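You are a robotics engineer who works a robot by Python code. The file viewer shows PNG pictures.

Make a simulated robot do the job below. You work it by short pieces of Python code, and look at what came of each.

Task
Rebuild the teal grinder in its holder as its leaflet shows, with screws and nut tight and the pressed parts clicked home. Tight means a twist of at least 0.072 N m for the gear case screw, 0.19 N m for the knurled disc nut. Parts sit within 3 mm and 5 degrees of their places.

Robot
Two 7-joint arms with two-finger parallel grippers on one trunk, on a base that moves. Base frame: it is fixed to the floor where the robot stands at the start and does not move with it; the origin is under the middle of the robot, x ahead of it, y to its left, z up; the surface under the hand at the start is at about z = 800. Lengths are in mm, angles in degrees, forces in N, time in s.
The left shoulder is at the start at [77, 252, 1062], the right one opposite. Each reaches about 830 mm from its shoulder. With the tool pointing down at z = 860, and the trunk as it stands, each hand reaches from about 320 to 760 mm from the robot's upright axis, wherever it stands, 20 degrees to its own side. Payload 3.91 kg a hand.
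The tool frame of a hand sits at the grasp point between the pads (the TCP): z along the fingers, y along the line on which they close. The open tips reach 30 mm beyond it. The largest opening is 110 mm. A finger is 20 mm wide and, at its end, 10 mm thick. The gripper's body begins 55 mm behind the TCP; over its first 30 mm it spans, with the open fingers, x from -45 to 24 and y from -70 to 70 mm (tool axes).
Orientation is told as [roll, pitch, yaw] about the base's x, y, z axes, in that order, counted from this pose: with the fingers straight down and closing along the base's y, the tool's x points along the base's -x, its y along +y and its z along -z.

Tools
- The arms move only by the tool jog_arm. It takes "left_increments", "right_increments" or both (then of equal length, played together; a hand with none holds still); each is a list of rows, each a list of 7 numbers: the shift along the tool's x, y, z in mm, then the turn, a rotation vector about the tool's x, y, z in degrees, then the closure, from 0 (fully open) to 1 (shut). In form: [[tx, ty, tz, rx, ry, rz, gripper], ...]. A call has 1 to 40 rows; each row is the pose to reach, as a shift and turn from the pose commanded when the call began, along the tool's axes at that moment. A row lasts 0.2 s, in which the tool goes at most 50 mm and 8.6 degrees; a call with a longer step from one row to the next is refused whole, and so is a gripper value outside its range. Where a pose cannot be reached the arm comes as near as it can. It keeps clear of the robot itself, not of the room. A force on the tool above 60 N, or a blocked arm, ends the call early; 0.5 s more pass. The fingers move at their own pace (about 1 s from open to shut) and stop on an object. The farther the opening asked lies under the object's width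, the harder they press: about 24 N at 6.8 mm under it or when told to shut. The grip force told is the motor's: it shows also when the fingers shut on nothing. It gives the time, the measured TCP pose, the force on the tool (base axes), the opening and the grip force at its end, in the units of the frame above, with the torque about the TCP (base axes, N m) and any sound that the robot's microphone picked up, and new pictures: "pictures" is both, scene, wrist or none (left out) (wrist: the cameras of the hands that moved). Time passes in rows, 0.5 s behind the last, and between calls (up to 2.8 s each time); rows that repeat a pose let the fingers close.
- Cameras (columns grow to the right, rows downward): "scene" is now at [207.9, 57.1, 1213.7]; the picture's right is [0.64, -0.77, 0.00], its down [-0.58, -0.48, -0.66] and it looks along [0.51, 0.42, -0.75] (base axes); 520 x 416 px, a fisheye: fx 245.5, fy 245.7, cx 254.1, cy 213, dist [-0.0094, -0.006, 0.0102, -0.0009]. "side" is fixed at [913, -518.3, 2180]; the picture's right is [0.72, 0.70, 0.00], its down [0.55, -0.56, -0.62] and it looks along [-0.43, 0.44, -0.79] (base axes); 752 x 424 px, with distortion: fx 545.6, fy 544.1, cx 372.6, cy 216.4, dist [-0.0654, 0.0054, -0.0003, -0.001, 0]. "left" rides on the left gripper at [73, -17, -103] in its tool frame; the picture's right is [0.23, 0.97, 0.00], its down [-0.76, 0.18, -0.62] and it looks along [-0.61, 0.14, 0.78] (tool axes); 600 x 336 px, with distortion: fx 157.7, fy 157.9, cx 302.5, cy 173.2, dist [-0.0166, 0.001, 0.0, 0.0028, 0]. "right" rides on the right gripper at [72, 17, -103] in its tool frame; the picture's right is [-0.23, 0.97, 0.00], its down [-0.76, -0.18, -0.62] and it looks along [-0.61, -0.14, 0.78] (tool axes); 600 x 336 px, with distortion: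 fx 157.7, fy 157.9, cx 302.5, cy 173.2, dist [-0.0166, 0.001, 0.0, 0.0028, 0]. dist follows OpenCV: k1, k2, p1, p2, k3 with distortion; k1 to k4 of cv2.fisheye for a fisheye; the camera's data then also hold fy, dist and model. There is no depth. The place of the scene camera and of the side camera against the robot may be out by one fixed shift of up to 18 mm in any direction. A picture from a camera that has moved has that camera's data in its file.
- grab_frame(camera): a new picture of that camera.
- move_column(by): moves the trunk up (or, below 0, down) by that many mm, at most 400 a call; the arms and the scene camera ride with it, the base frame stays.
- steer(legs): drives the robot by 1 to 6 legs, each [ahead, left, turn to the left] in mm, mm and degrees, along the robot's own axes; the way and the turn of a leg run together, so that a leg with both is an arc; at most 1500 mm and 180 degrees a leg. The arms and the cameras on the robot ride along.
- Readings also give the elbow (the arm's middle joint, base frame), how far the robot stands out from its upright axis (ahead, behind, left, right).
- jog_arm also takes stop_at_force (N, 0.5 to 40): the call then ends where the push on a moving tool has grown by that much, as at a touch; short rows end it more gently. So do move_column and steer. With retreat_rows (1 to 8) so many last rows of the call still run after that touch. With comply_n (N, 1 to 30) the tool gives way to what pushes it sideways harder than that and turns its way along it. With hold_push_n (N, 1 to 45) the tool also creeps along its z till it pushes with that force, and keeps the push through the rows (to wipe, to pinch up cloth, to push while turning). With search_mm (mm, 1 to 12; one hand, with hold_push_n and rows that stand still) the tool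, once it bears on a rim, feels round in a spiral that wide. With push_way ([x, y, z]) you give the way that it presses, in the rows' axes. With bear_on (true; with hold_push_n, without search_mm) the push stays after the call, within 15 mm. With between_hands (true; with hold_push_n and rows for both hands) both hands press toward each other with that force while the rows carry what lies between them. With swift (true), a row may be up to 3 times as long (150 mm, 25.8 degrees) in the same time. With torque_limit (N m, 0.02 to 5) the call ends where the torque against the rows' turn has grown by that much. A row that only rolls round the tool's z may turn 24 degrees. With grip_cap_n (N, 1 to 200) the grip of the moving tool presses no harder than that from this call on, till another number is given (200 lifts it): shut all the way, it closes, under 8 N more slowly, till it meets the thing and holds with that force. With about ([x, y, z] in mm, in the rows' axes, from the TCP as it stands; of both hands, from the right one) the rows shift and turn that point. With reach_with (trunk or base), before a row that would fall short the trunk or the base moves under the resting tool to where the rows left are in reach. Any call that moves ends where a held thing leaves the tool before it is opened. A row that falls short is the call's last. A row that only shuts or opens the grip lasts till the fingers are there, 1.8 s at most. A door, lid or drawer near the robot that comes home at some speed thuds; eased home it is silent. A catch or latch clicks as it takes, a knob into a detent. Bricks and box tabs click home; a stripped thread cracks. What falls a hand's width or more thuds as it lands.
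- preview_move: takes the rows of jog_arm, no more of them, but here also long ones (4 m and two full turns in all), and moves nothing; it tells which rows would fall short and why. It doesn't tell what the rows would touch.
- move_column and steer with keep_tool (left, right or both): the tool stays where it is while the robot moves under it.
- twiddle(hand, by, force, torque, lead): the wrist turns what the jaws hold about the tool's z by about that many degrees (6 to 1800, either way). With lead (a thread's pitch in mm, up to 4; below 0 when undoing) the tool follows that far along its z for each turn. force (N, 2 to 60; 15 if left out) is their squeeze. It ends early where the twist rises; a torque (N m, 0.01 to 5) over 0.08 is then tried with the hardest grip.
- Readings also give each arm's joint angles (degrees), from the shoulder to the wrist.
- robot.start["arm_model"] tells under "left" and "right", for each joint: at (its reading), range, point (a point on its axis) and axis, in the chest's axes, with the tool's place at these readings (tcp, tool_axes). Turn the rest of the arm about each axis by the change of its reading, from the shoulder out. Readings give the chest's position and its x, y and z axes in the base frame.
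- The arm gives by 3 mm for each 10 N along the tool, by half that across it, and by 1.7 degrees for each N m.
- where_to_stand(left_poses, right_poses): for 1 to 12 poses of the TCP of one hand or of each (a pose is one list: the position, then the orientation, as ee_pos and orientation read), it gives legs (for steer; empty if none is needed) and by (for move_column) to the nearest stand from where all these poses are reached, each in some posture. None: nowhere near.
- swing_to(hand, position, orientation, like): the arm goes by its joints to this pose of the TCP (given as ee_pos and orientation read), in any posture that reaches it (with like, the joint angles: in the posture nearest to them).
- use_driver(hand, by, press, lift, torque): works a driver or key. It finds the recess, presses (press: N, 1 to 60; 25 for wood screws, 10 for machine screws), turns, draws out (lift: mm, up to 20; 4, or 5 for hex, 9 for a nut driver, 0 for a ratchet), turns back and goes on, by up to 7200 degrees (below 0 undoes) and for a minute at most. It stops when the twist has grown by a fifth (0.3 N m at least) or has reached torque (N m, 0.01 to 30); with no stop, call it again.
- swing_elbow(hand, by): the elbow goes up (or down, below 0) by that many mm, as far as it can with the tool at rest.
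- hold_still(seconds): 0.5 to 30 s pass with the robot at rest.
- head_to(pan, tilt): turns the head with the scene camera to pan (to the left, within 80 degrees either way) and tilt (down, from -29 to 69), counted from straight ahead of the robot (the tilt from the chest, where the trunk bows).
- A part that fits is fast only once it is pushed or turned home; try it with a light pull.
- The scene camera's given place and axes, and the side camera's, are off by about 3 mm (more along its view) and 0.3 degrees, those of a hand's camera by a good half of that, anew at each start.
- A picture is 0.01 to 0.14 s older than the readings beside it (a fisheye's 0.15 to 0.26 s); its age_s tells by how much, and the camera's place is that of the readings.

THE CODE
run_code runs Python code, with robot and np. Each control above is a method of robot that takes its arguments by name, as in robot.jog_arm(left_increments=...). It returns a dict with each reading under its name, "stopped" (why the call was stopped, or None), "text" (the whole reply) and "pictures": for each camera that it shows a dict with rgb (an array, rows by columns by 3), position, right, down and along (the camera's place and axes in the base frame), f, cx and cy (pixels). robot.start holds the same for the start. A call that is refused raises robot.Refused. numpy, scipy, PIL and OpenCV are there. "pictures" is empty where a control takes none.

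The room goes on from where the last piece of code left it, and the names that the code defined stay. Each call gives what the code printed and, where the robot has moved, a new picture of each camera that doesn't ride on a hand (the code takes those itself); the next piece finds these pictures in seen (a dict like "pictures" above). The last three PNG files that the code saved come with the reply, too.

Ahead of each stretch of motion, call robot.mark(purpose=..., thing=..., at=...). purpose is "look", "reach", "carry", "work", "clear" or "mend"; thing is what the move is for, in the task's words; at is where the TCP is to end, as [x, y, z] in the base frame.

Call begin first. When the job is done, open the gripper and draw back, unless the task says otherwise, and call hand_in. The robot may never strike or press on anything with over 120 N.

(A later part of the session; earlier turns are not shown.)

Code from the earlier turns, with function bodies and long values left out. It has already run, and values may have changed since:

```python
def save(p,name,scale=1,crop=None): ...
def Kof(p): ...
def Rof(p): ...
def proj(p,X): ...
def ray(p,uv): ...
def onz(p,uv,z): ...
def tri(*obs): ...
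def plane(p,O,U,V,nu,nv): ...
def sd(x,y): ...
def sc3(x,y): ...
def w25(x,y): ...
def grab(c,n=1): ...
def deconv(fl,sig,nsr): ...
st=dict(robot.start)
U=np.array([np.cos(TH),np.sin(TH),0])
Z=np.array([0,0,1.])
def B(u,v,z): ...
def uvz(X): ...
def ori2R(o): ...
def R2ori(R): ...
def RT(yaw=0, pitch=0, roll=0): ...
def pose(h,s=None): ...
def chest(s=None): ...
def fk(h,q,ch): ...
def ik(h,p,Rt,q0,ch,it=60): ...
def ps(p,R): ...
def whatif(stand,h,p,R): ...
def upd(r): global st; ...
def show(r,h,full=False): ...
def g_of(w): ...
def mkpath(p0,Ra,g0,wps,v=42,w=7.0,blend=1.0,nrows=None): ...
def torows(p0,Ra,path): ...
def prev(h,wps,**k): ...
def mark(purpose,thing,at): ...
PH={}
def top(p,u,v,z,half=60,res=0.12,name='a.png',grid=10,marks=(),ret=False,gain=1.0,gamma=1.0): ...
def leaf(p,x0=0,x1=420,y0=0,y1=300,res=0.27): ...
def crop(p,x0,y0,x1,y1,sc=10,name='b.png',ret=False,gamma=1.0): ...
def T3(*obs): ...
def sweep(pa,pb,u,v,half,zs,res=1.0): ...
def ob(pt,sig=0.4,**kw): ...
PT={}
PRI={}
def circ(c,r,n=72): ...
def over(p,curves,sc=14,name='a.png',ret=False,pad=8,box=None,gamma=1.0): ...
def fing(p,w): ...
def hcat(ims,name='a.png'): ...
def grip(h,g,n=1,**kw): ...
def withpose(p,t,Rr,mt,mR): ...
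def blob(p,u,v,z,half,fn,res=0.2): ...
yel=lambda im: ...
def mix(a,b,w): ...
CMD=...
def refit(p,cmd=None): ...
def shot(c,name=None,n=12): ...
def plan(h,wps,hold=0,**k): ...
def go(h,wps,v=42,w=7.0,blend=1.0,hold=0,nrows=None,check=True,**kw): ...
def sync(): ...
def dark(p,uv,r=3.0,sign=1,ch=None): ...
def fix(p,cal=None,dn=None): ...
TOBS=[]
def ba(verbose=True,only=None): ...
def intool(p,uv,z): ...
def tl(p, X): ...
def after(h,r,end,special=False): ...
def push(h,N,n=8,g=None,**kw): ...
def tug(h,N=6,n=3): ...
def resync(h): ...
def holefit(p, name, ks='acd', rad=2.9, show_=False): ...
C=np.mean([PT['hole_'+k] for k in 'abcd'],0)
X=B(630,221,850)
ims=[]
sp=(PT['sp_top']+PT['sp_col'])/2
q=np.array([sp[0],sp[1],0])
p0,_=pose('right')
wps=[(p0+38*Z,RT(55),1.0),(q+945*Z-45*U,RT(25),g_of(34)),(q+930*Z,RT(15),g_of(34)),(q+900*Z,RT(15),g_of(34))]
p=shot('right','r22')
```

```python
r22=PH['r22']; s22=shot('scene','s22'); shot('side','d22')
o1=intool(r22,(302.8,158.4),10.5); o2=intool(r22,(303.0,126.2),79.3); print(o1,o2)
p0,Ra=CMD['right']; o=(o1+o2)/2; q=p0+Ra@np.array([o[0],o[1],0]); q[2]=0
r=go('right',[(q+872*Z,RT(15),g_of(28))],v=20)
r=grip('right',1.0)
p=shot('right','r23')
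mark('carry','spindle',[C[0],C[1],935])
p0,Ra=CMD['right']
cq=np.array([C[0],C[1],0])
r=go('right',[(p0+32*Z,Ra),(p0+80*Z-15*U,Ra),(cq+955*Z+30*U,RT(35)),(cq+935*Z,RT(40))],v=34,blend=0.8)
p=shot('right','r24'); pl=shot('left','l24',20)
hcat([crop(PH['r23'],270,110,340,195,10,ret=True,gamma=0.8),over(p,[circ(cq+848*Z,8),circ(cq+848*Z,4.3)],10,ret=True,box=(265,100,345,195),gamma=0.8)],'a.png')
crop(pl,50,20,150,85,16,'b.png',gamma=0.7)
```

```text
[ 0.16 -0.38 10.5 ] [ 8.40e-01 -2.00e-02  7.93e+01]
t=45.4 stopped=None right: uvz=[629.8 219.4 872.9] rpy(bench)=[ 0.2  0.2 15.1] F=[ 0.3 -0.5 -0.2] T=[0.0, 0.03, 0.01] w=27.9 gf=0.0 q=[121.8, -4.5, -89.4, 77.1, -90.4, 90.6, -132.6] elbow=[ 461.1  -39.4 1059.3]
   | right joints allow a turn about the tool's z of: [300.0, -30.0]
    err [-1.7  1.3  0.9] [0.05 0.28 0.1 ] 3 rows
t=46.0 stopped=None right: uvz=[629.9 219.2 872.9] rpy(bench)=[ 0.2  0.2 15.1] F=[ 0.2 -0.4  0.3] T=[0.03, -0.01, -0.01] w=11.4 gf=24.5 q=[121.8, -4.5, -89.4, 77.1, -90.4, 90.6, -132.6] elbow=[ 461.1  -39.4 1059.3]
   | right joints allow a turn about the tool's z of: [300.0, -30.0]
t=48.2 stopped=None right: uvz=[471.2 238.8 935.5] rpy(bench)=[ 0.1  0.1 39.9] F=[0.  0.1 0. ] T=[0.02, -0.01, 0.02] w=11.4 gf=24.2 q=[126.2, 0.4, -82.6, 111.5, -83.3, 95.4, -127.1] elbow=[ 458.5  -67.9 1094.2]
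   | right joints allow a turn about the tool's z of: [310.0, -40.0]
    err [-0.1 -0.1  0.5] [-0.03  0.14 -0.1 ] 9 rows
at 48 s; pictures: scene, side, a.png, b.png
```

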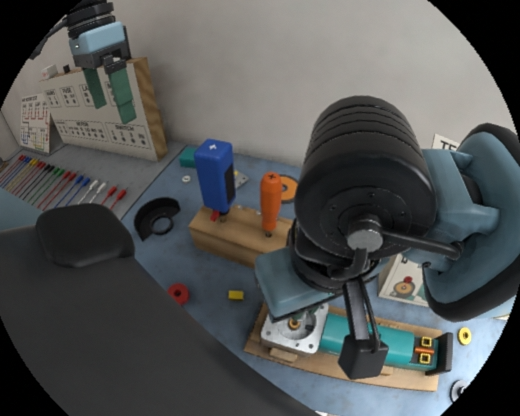

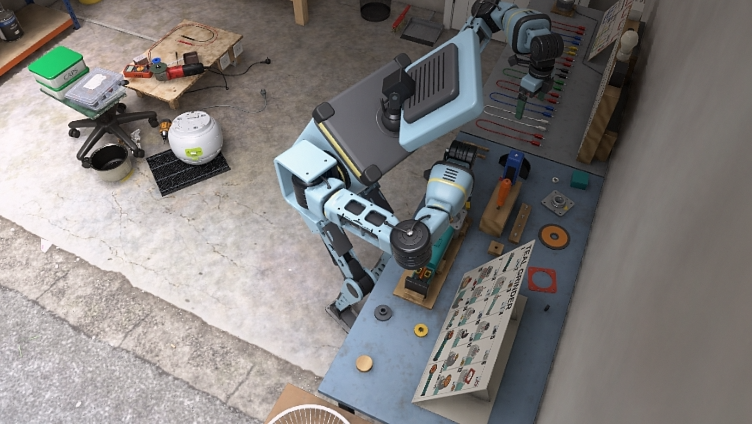

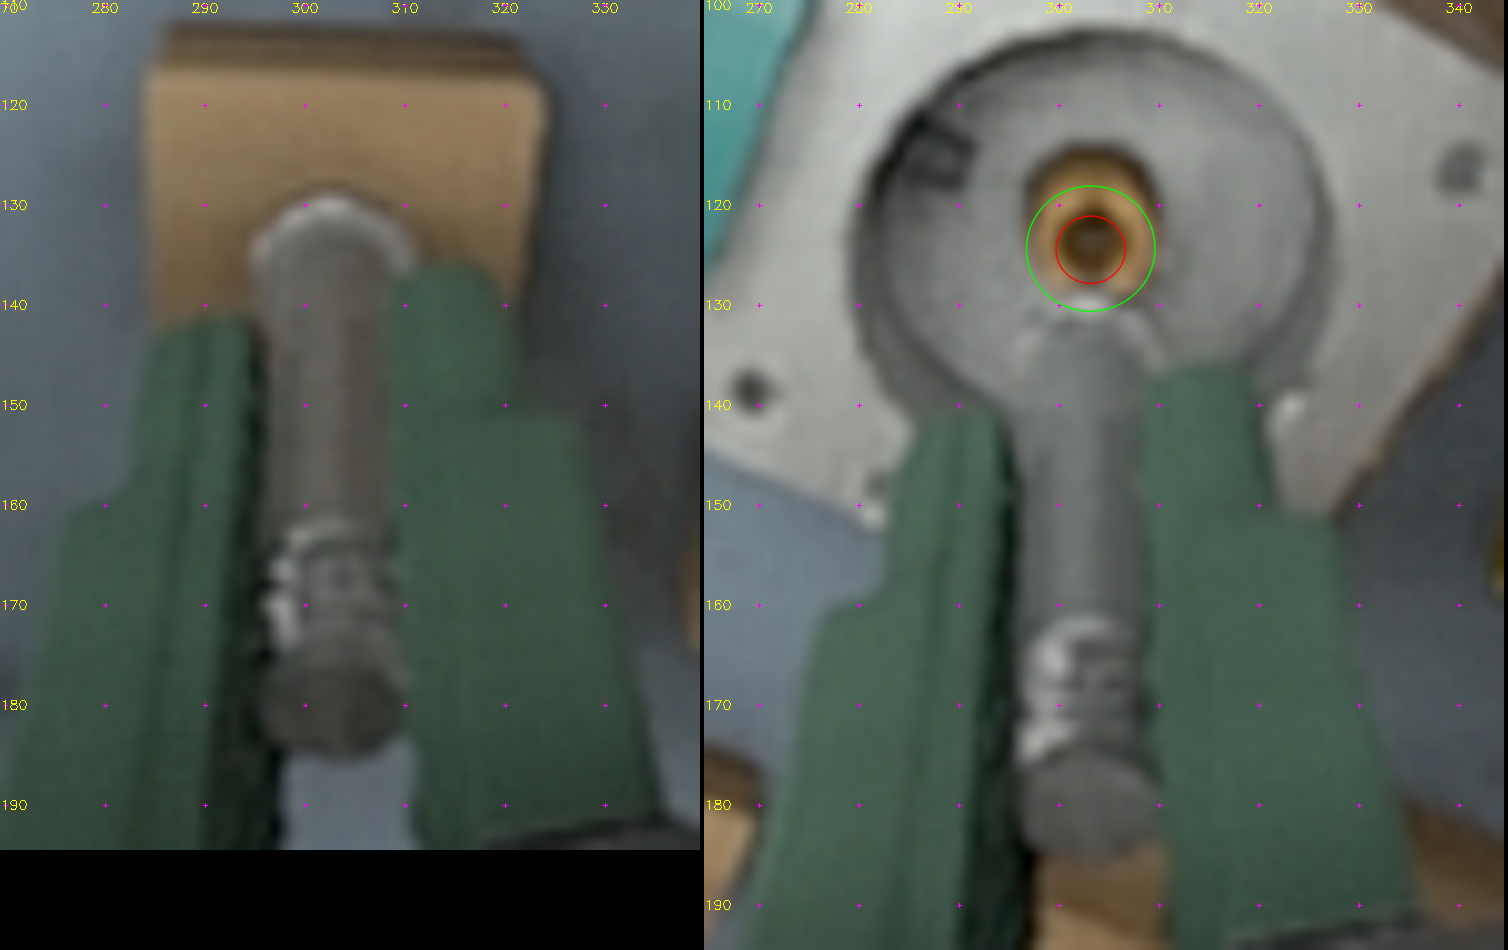

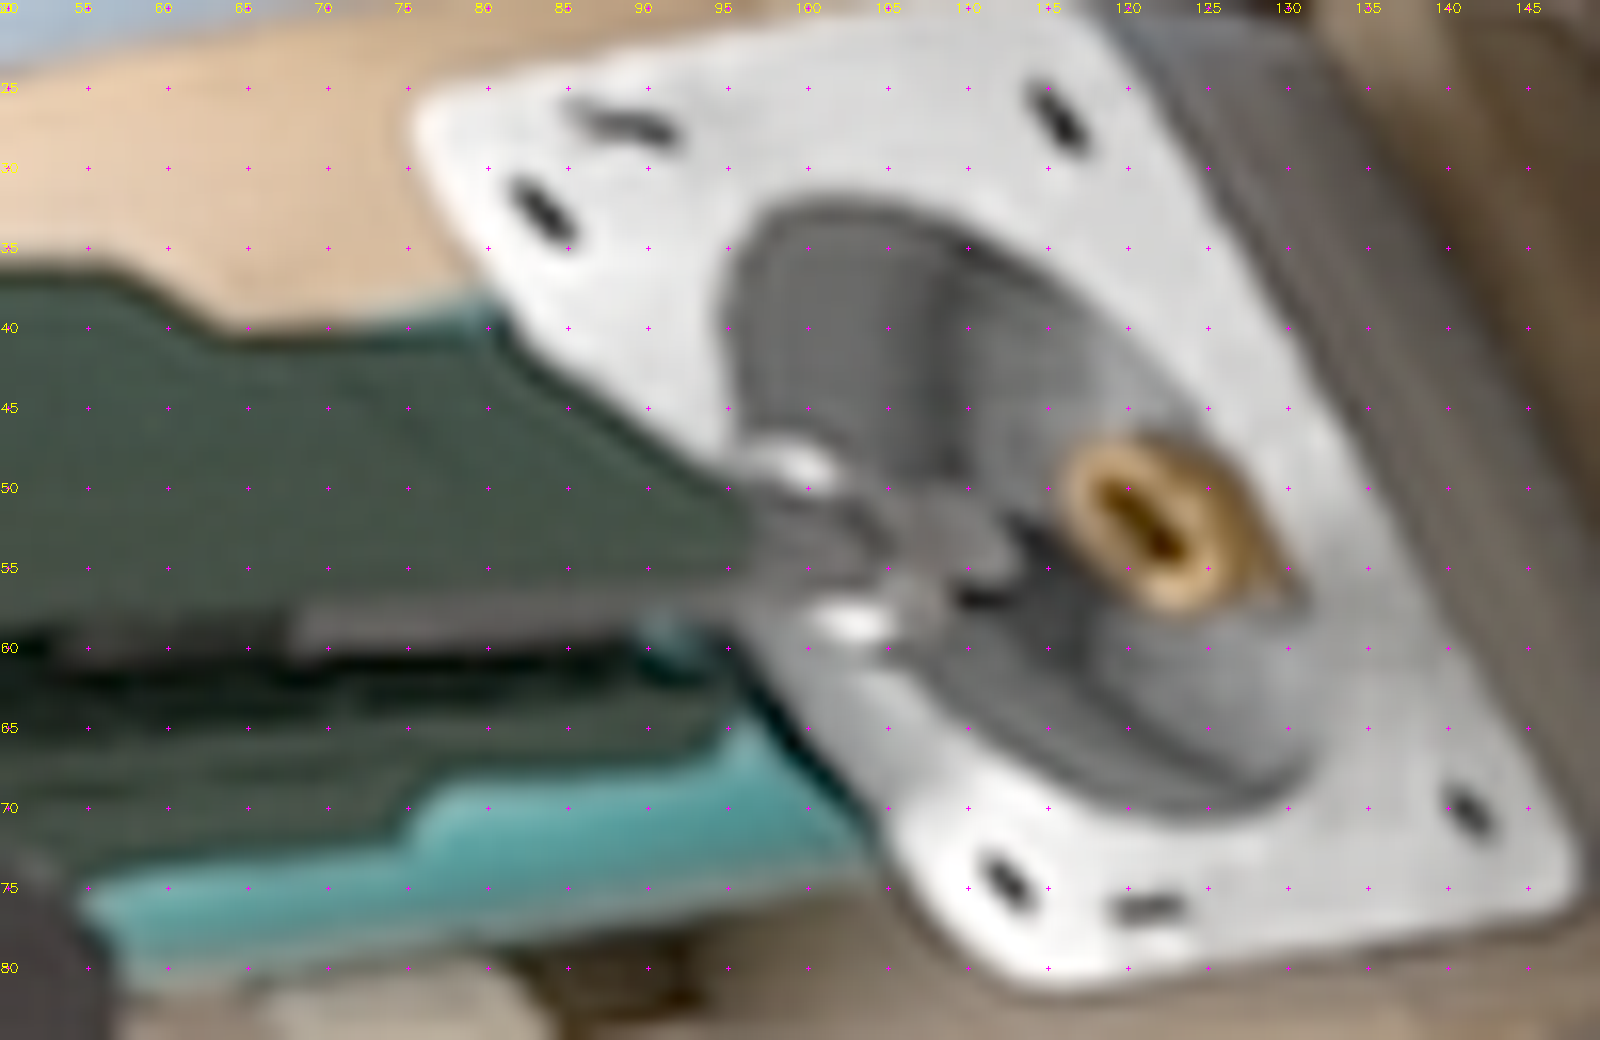

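```python
r24=PH['r24']; l24=PH['l24']
print(holefit(r24,'r24','ac'))
ob('bush_in',0.3,r24=(303.2,123.6),l24=(121.2,52.3),s22=dark(PH['s22'],proj(PH['s22'],PT['bush_in'])[0],2.0))
for k in 'abcd':
    ob('hole_'+k,0.3,l24=dark(l24,proj(l24,PT['hole_'+k])[0]+[1,0.5],3),s22=dark(PH['s22'],proj(PH['s22'],PT['hole_'+k])[0],2.5))
PRI['bush_in']=(np.array([470.8,238.3,848.3]),[5,5,0.6])
ba(only=['bush_in','hole_a'])
C=np.mean([PT['hole_'+k] for k in 'abcd'],0); print(uvz(C))
tz=tl(r24,[0,0,0])[0][2]
a=intool(r24,(302.8,179.7),-16.5); e=intool(r24,(302.9,128.9),52.8); bb=intool(r24,(303.2,123.6),tz-848.3); print(a,e,bb,tz)
print('collar centre',intool(PH['r23'],(302.8,136.2),52.3))
ax=lambda z:np.array([0.5,-0.1,z])
def tcirc(p,c,r):
    a=np.linspace(0,2*np.pi,73); return tl(p,np.array(c)+r*np.c_[np.cos(a),np.sin(a),0*a])
hcat([over(q,[tcirc(r24,ax(-16.5),6),tcirc(r24,ax(52.3),9),tcirc(r24,ax(69),4)],12,ret=True,gamma=0.7,box=bx) for q,bx in((r24,(280,110,325,195)),(l24,(60,35,135,70)))],'a.png')
```

```text
{'a': array([340.3, 116.6]), 'c': array([269.6, 138.7])}
left [ 0.88  0.46 -1.11  0.09 -0.01 -0.  ]; right [-0.17 -0.08 -0.88  0.09  0.1   0.07]; scene [ 4.9   7.8  10.01  0.18  0.03 -0.05]; side [-1.77  3.04  6.39  0.17  0.01  0.09]; 
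bush_in [470.8 238.8 848. ] sd [0.7 0.8 0.5] r13[-0.3  0.5] r12[-0.3 -0.1] r16[-0.  0.] r24[0.1 0.1] l24[-0.2  0. ] s22[-0.4  0.5]
hole_a [440.1 269.8 861.9] sd [0.7 0.7 0.6] s1[-0.   0.1] d1[0.1 0.2] left0[-0.   0.1] r6[-0.4 -0. ] l6[0.1 0.1] s6[ 0.1 -0.2] r7[-0.4 -0. ] l18[-0.1 -0.1] r8[ 0.4 -0.3] r9[0.2 0. ] r12[ 0.6 -0. ] r13[-0.1  0. ] r14[0.  0.1] r15[-0.   0.2] r16[-0.2  0. ] r19[ 0.1 -0.2] r21[ 0.4 -0.2] r24[-0.   0.1] l24[0.1 0. ] s22[ 0.2 -0.3]
[470.7 238.8 861.9]
[ -0.93  -0.22 -16.5 ] [ 8.42  1.98 52.8 ] [ 0.63  0.53 87.86] 936.1585124669887
collar centre [ 0.7   0.09 52.3 ]
at 48 s; pictures: a.png
```

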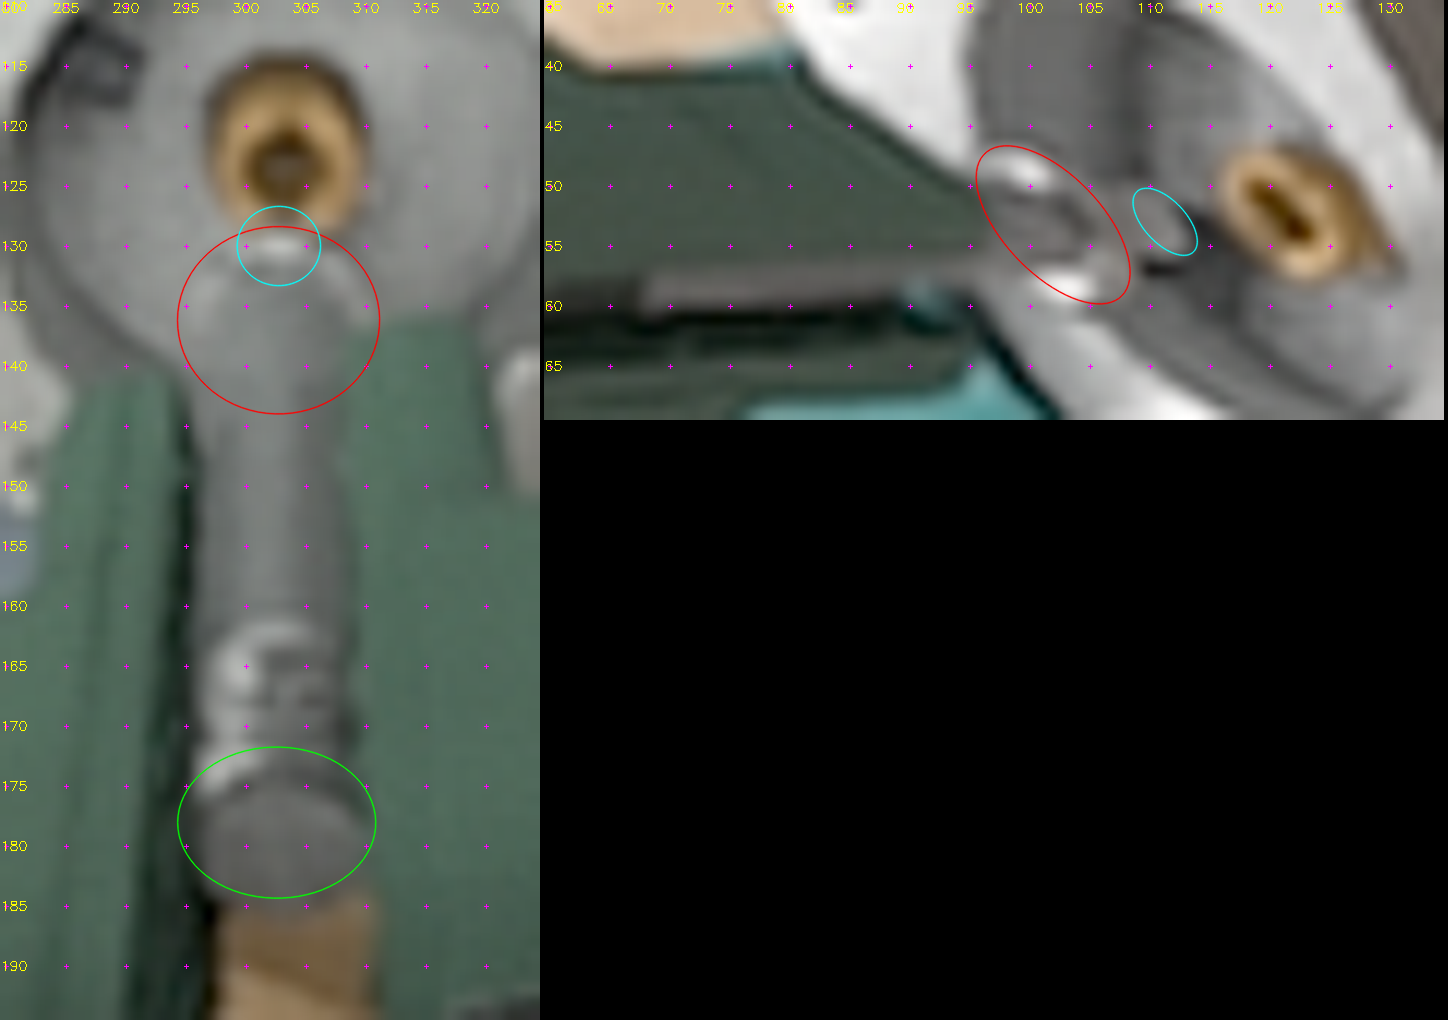

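```python
p0,Ra=CMD['right']; q=p0+Ra@np.array([0.3,0.5,0]); q[2]=0
mark('carry','spindle',q+903*Z)
r=go('right',[(q+921*Z,RT(40))],v=14)
r=go('right',[(q+896*Z,RT(40))],v=5,stop_at_force=10)
p=shot('right','r25'); pl=shot('left','l25',20)
hcat([crop(p,265,110,340,195,10,ret=True,gamma=0.8),crop(pl,70,20,150,85,12,ret=True,gamma=0.7)],'a.png')
```

```text
t=49.1 stopped=None right: uvz=[471.2 238.3 922.4] rpy(bench)=[ 0.1  0.1 40.3] F=[-0.5 -0.9 -0.9] T=[0.01, -0.04, -0.04] w=11.4 gf=24.2 q=[125.0, 0.4, -84.1, 111.8, -84.9, 94.5, -127.5] elbow=[ 458.6  -64.7 1081.1]
   | right joints allow a turn about the tool's z of: [310.0, -40.0]
    err [ 0.5 -0.8  1.4] [-0.03  0.14  0.3 ] 3 rows
t=51.5 stopped=stopped in row 8 (right hand): the force on the tool changed by as much as was asked; the commanded pose now lies on the row's line, as far along as the tool got right: uvz=[471.7 240.1 901. ] rpy(bench)=[ 0.1  0.1 40.3] F=[ 0.6 -0.4  0. ] T=[-0.01, 0.02, 0.02] w=11.4 gf=23.8 q=[123.1, 0.5, -86.3, 112.3, -87.5, 93.1, -127.5] elbow=[ 456.3  -68.5 1071.8]
   | right joints allow a turn about the tool's z of: [300.0, -40.0]
   | heard: snap
   | stopped in row 8 (right hand): the force on the tool changed by as much as was asked; the commanded pose now lies on the row's line, as far along as the tool got
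    err [0.9 1.1 5. ] [-0.03  0.14  0.3 ] 8 rows
at 51 s; pictures: scene, side, a.png
```

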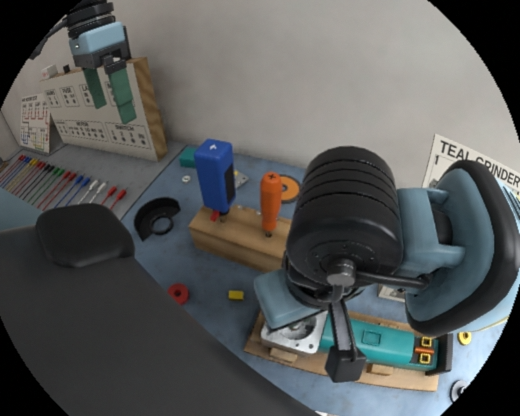

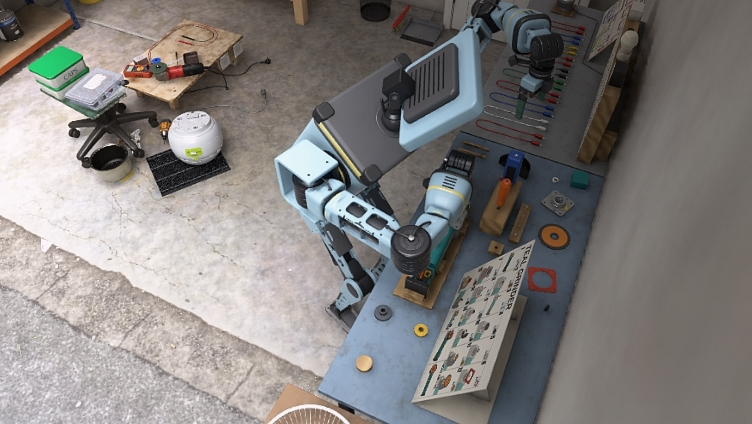

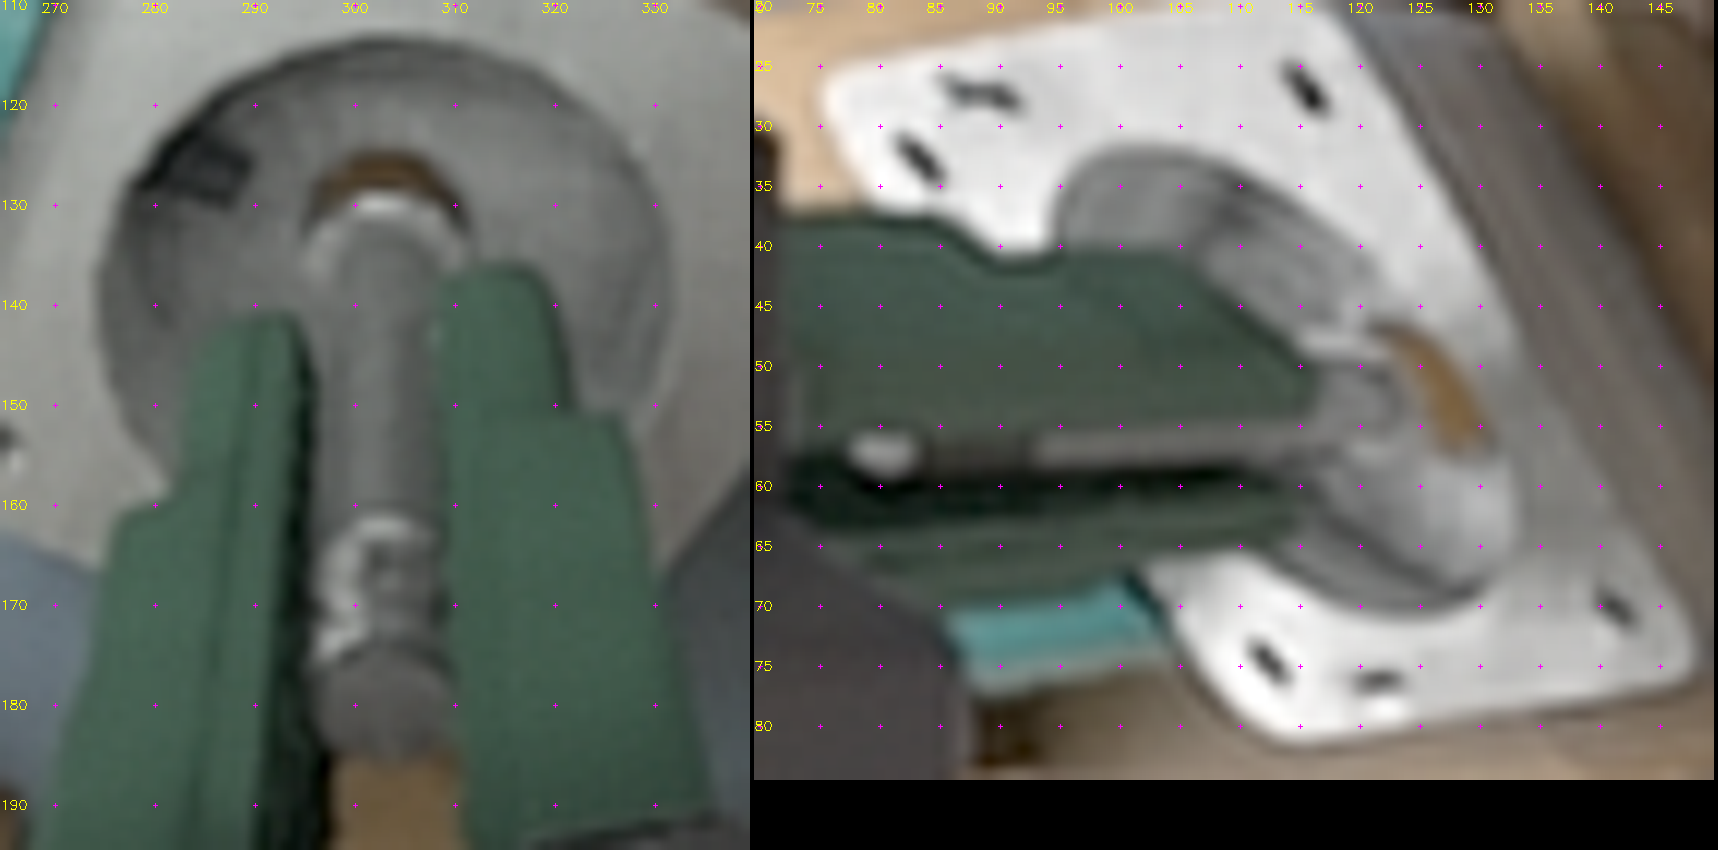

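```python
mark('work','spindle',pose('right')[0]+2*Z)
r=tug('right',6,3)
p=shot('right','r26')
hcat([crop(PH[n],265,110,340,195,10,ret=True,gamma=0.8) for n in('r25','r26')],'a.png')
```

```text
t=52.2 stopped=None right: uvz=[471.7 240.  901. ] rpy(bench)=[ 0.1  0.2 40.3] F=[-0.8  1.1 -7.6] T=[0.05, 0.02, 0.01] w=11.4 gf=23.6 q=[123.1, 0.6, -86.3, 112.3, -87.5, 93.1, -127.5] elbow=[ 456.3  -68.5 1071.8]
   | right joints allow a turn about the tool's z of: [300.0, -40.0]
at 52 s; pictures: scene, side, a.png
```

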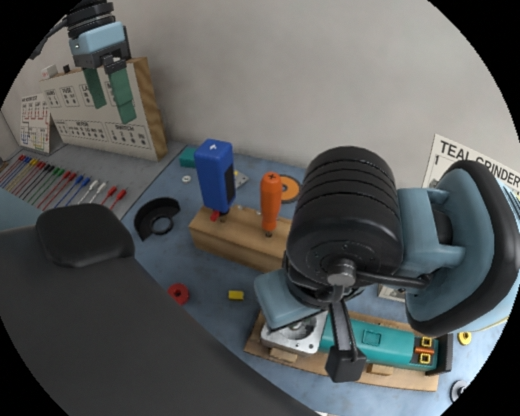

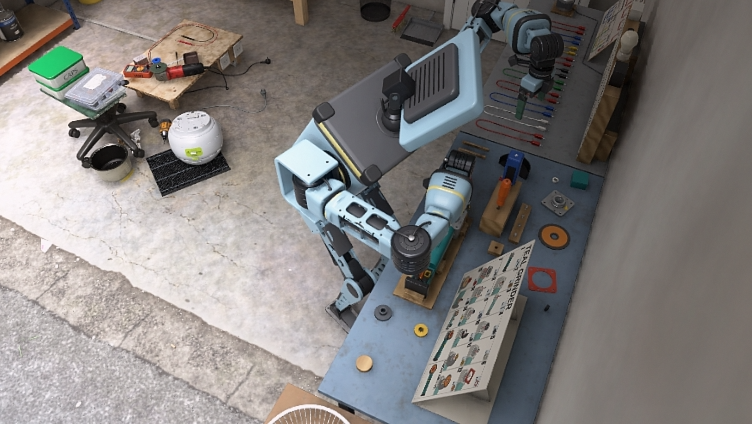

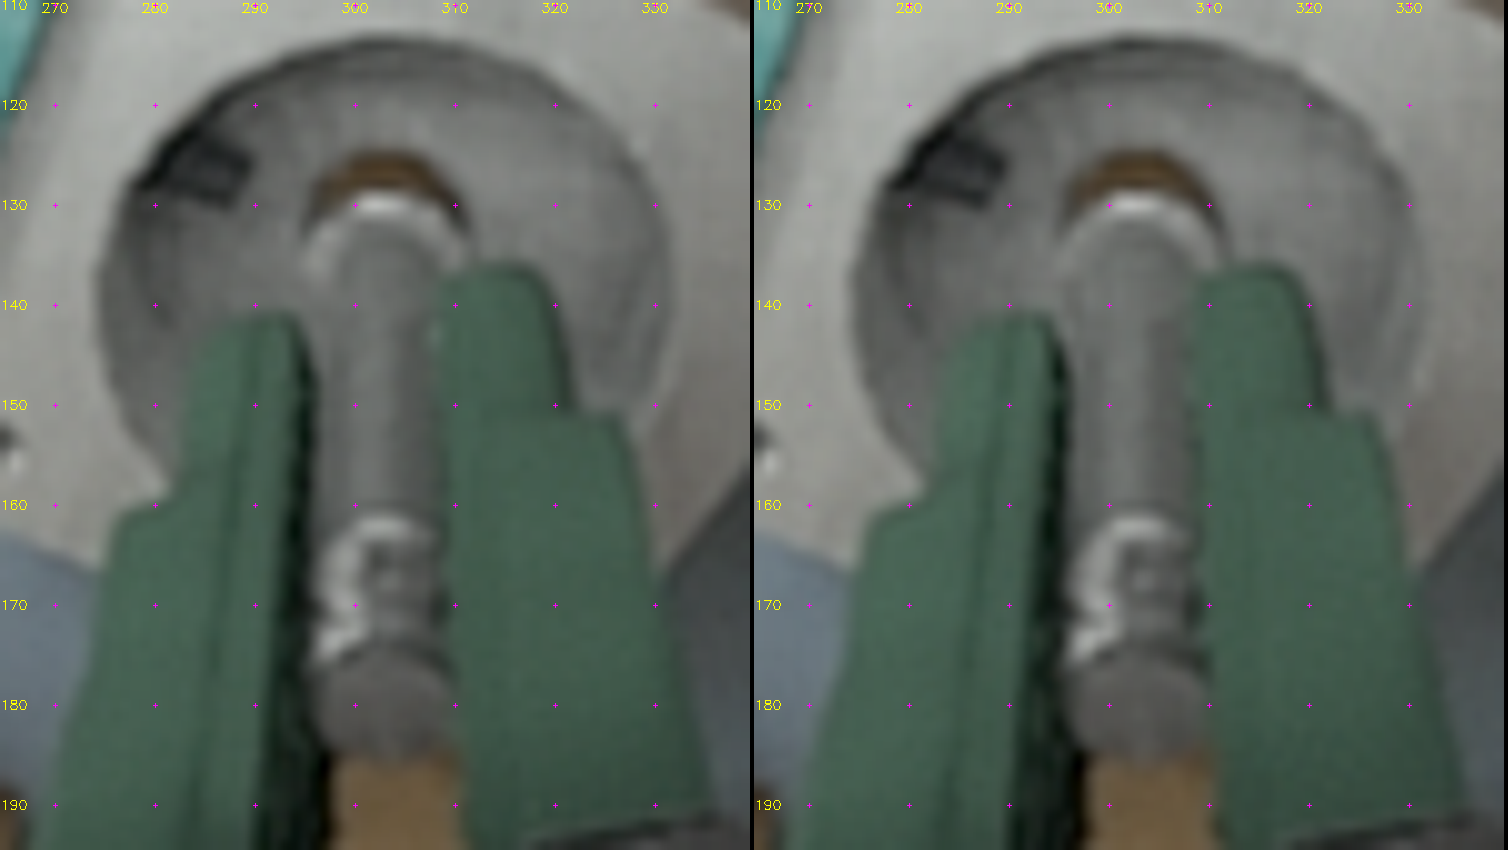

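```python
l24=PH['l24']; s22=PH['s22']; d22=PH['d22']
crop(l24,225,55,345,185,12,'a.png',gamma=0.75)
crop(s22,125,135,255,245,12,'b.png',gamma=0.75)
crop(d22,490,150,600,260,13,'c.png',gamma=0.75)
```

```text
at 52 s; pictures: a.png, b.png, c.png
```

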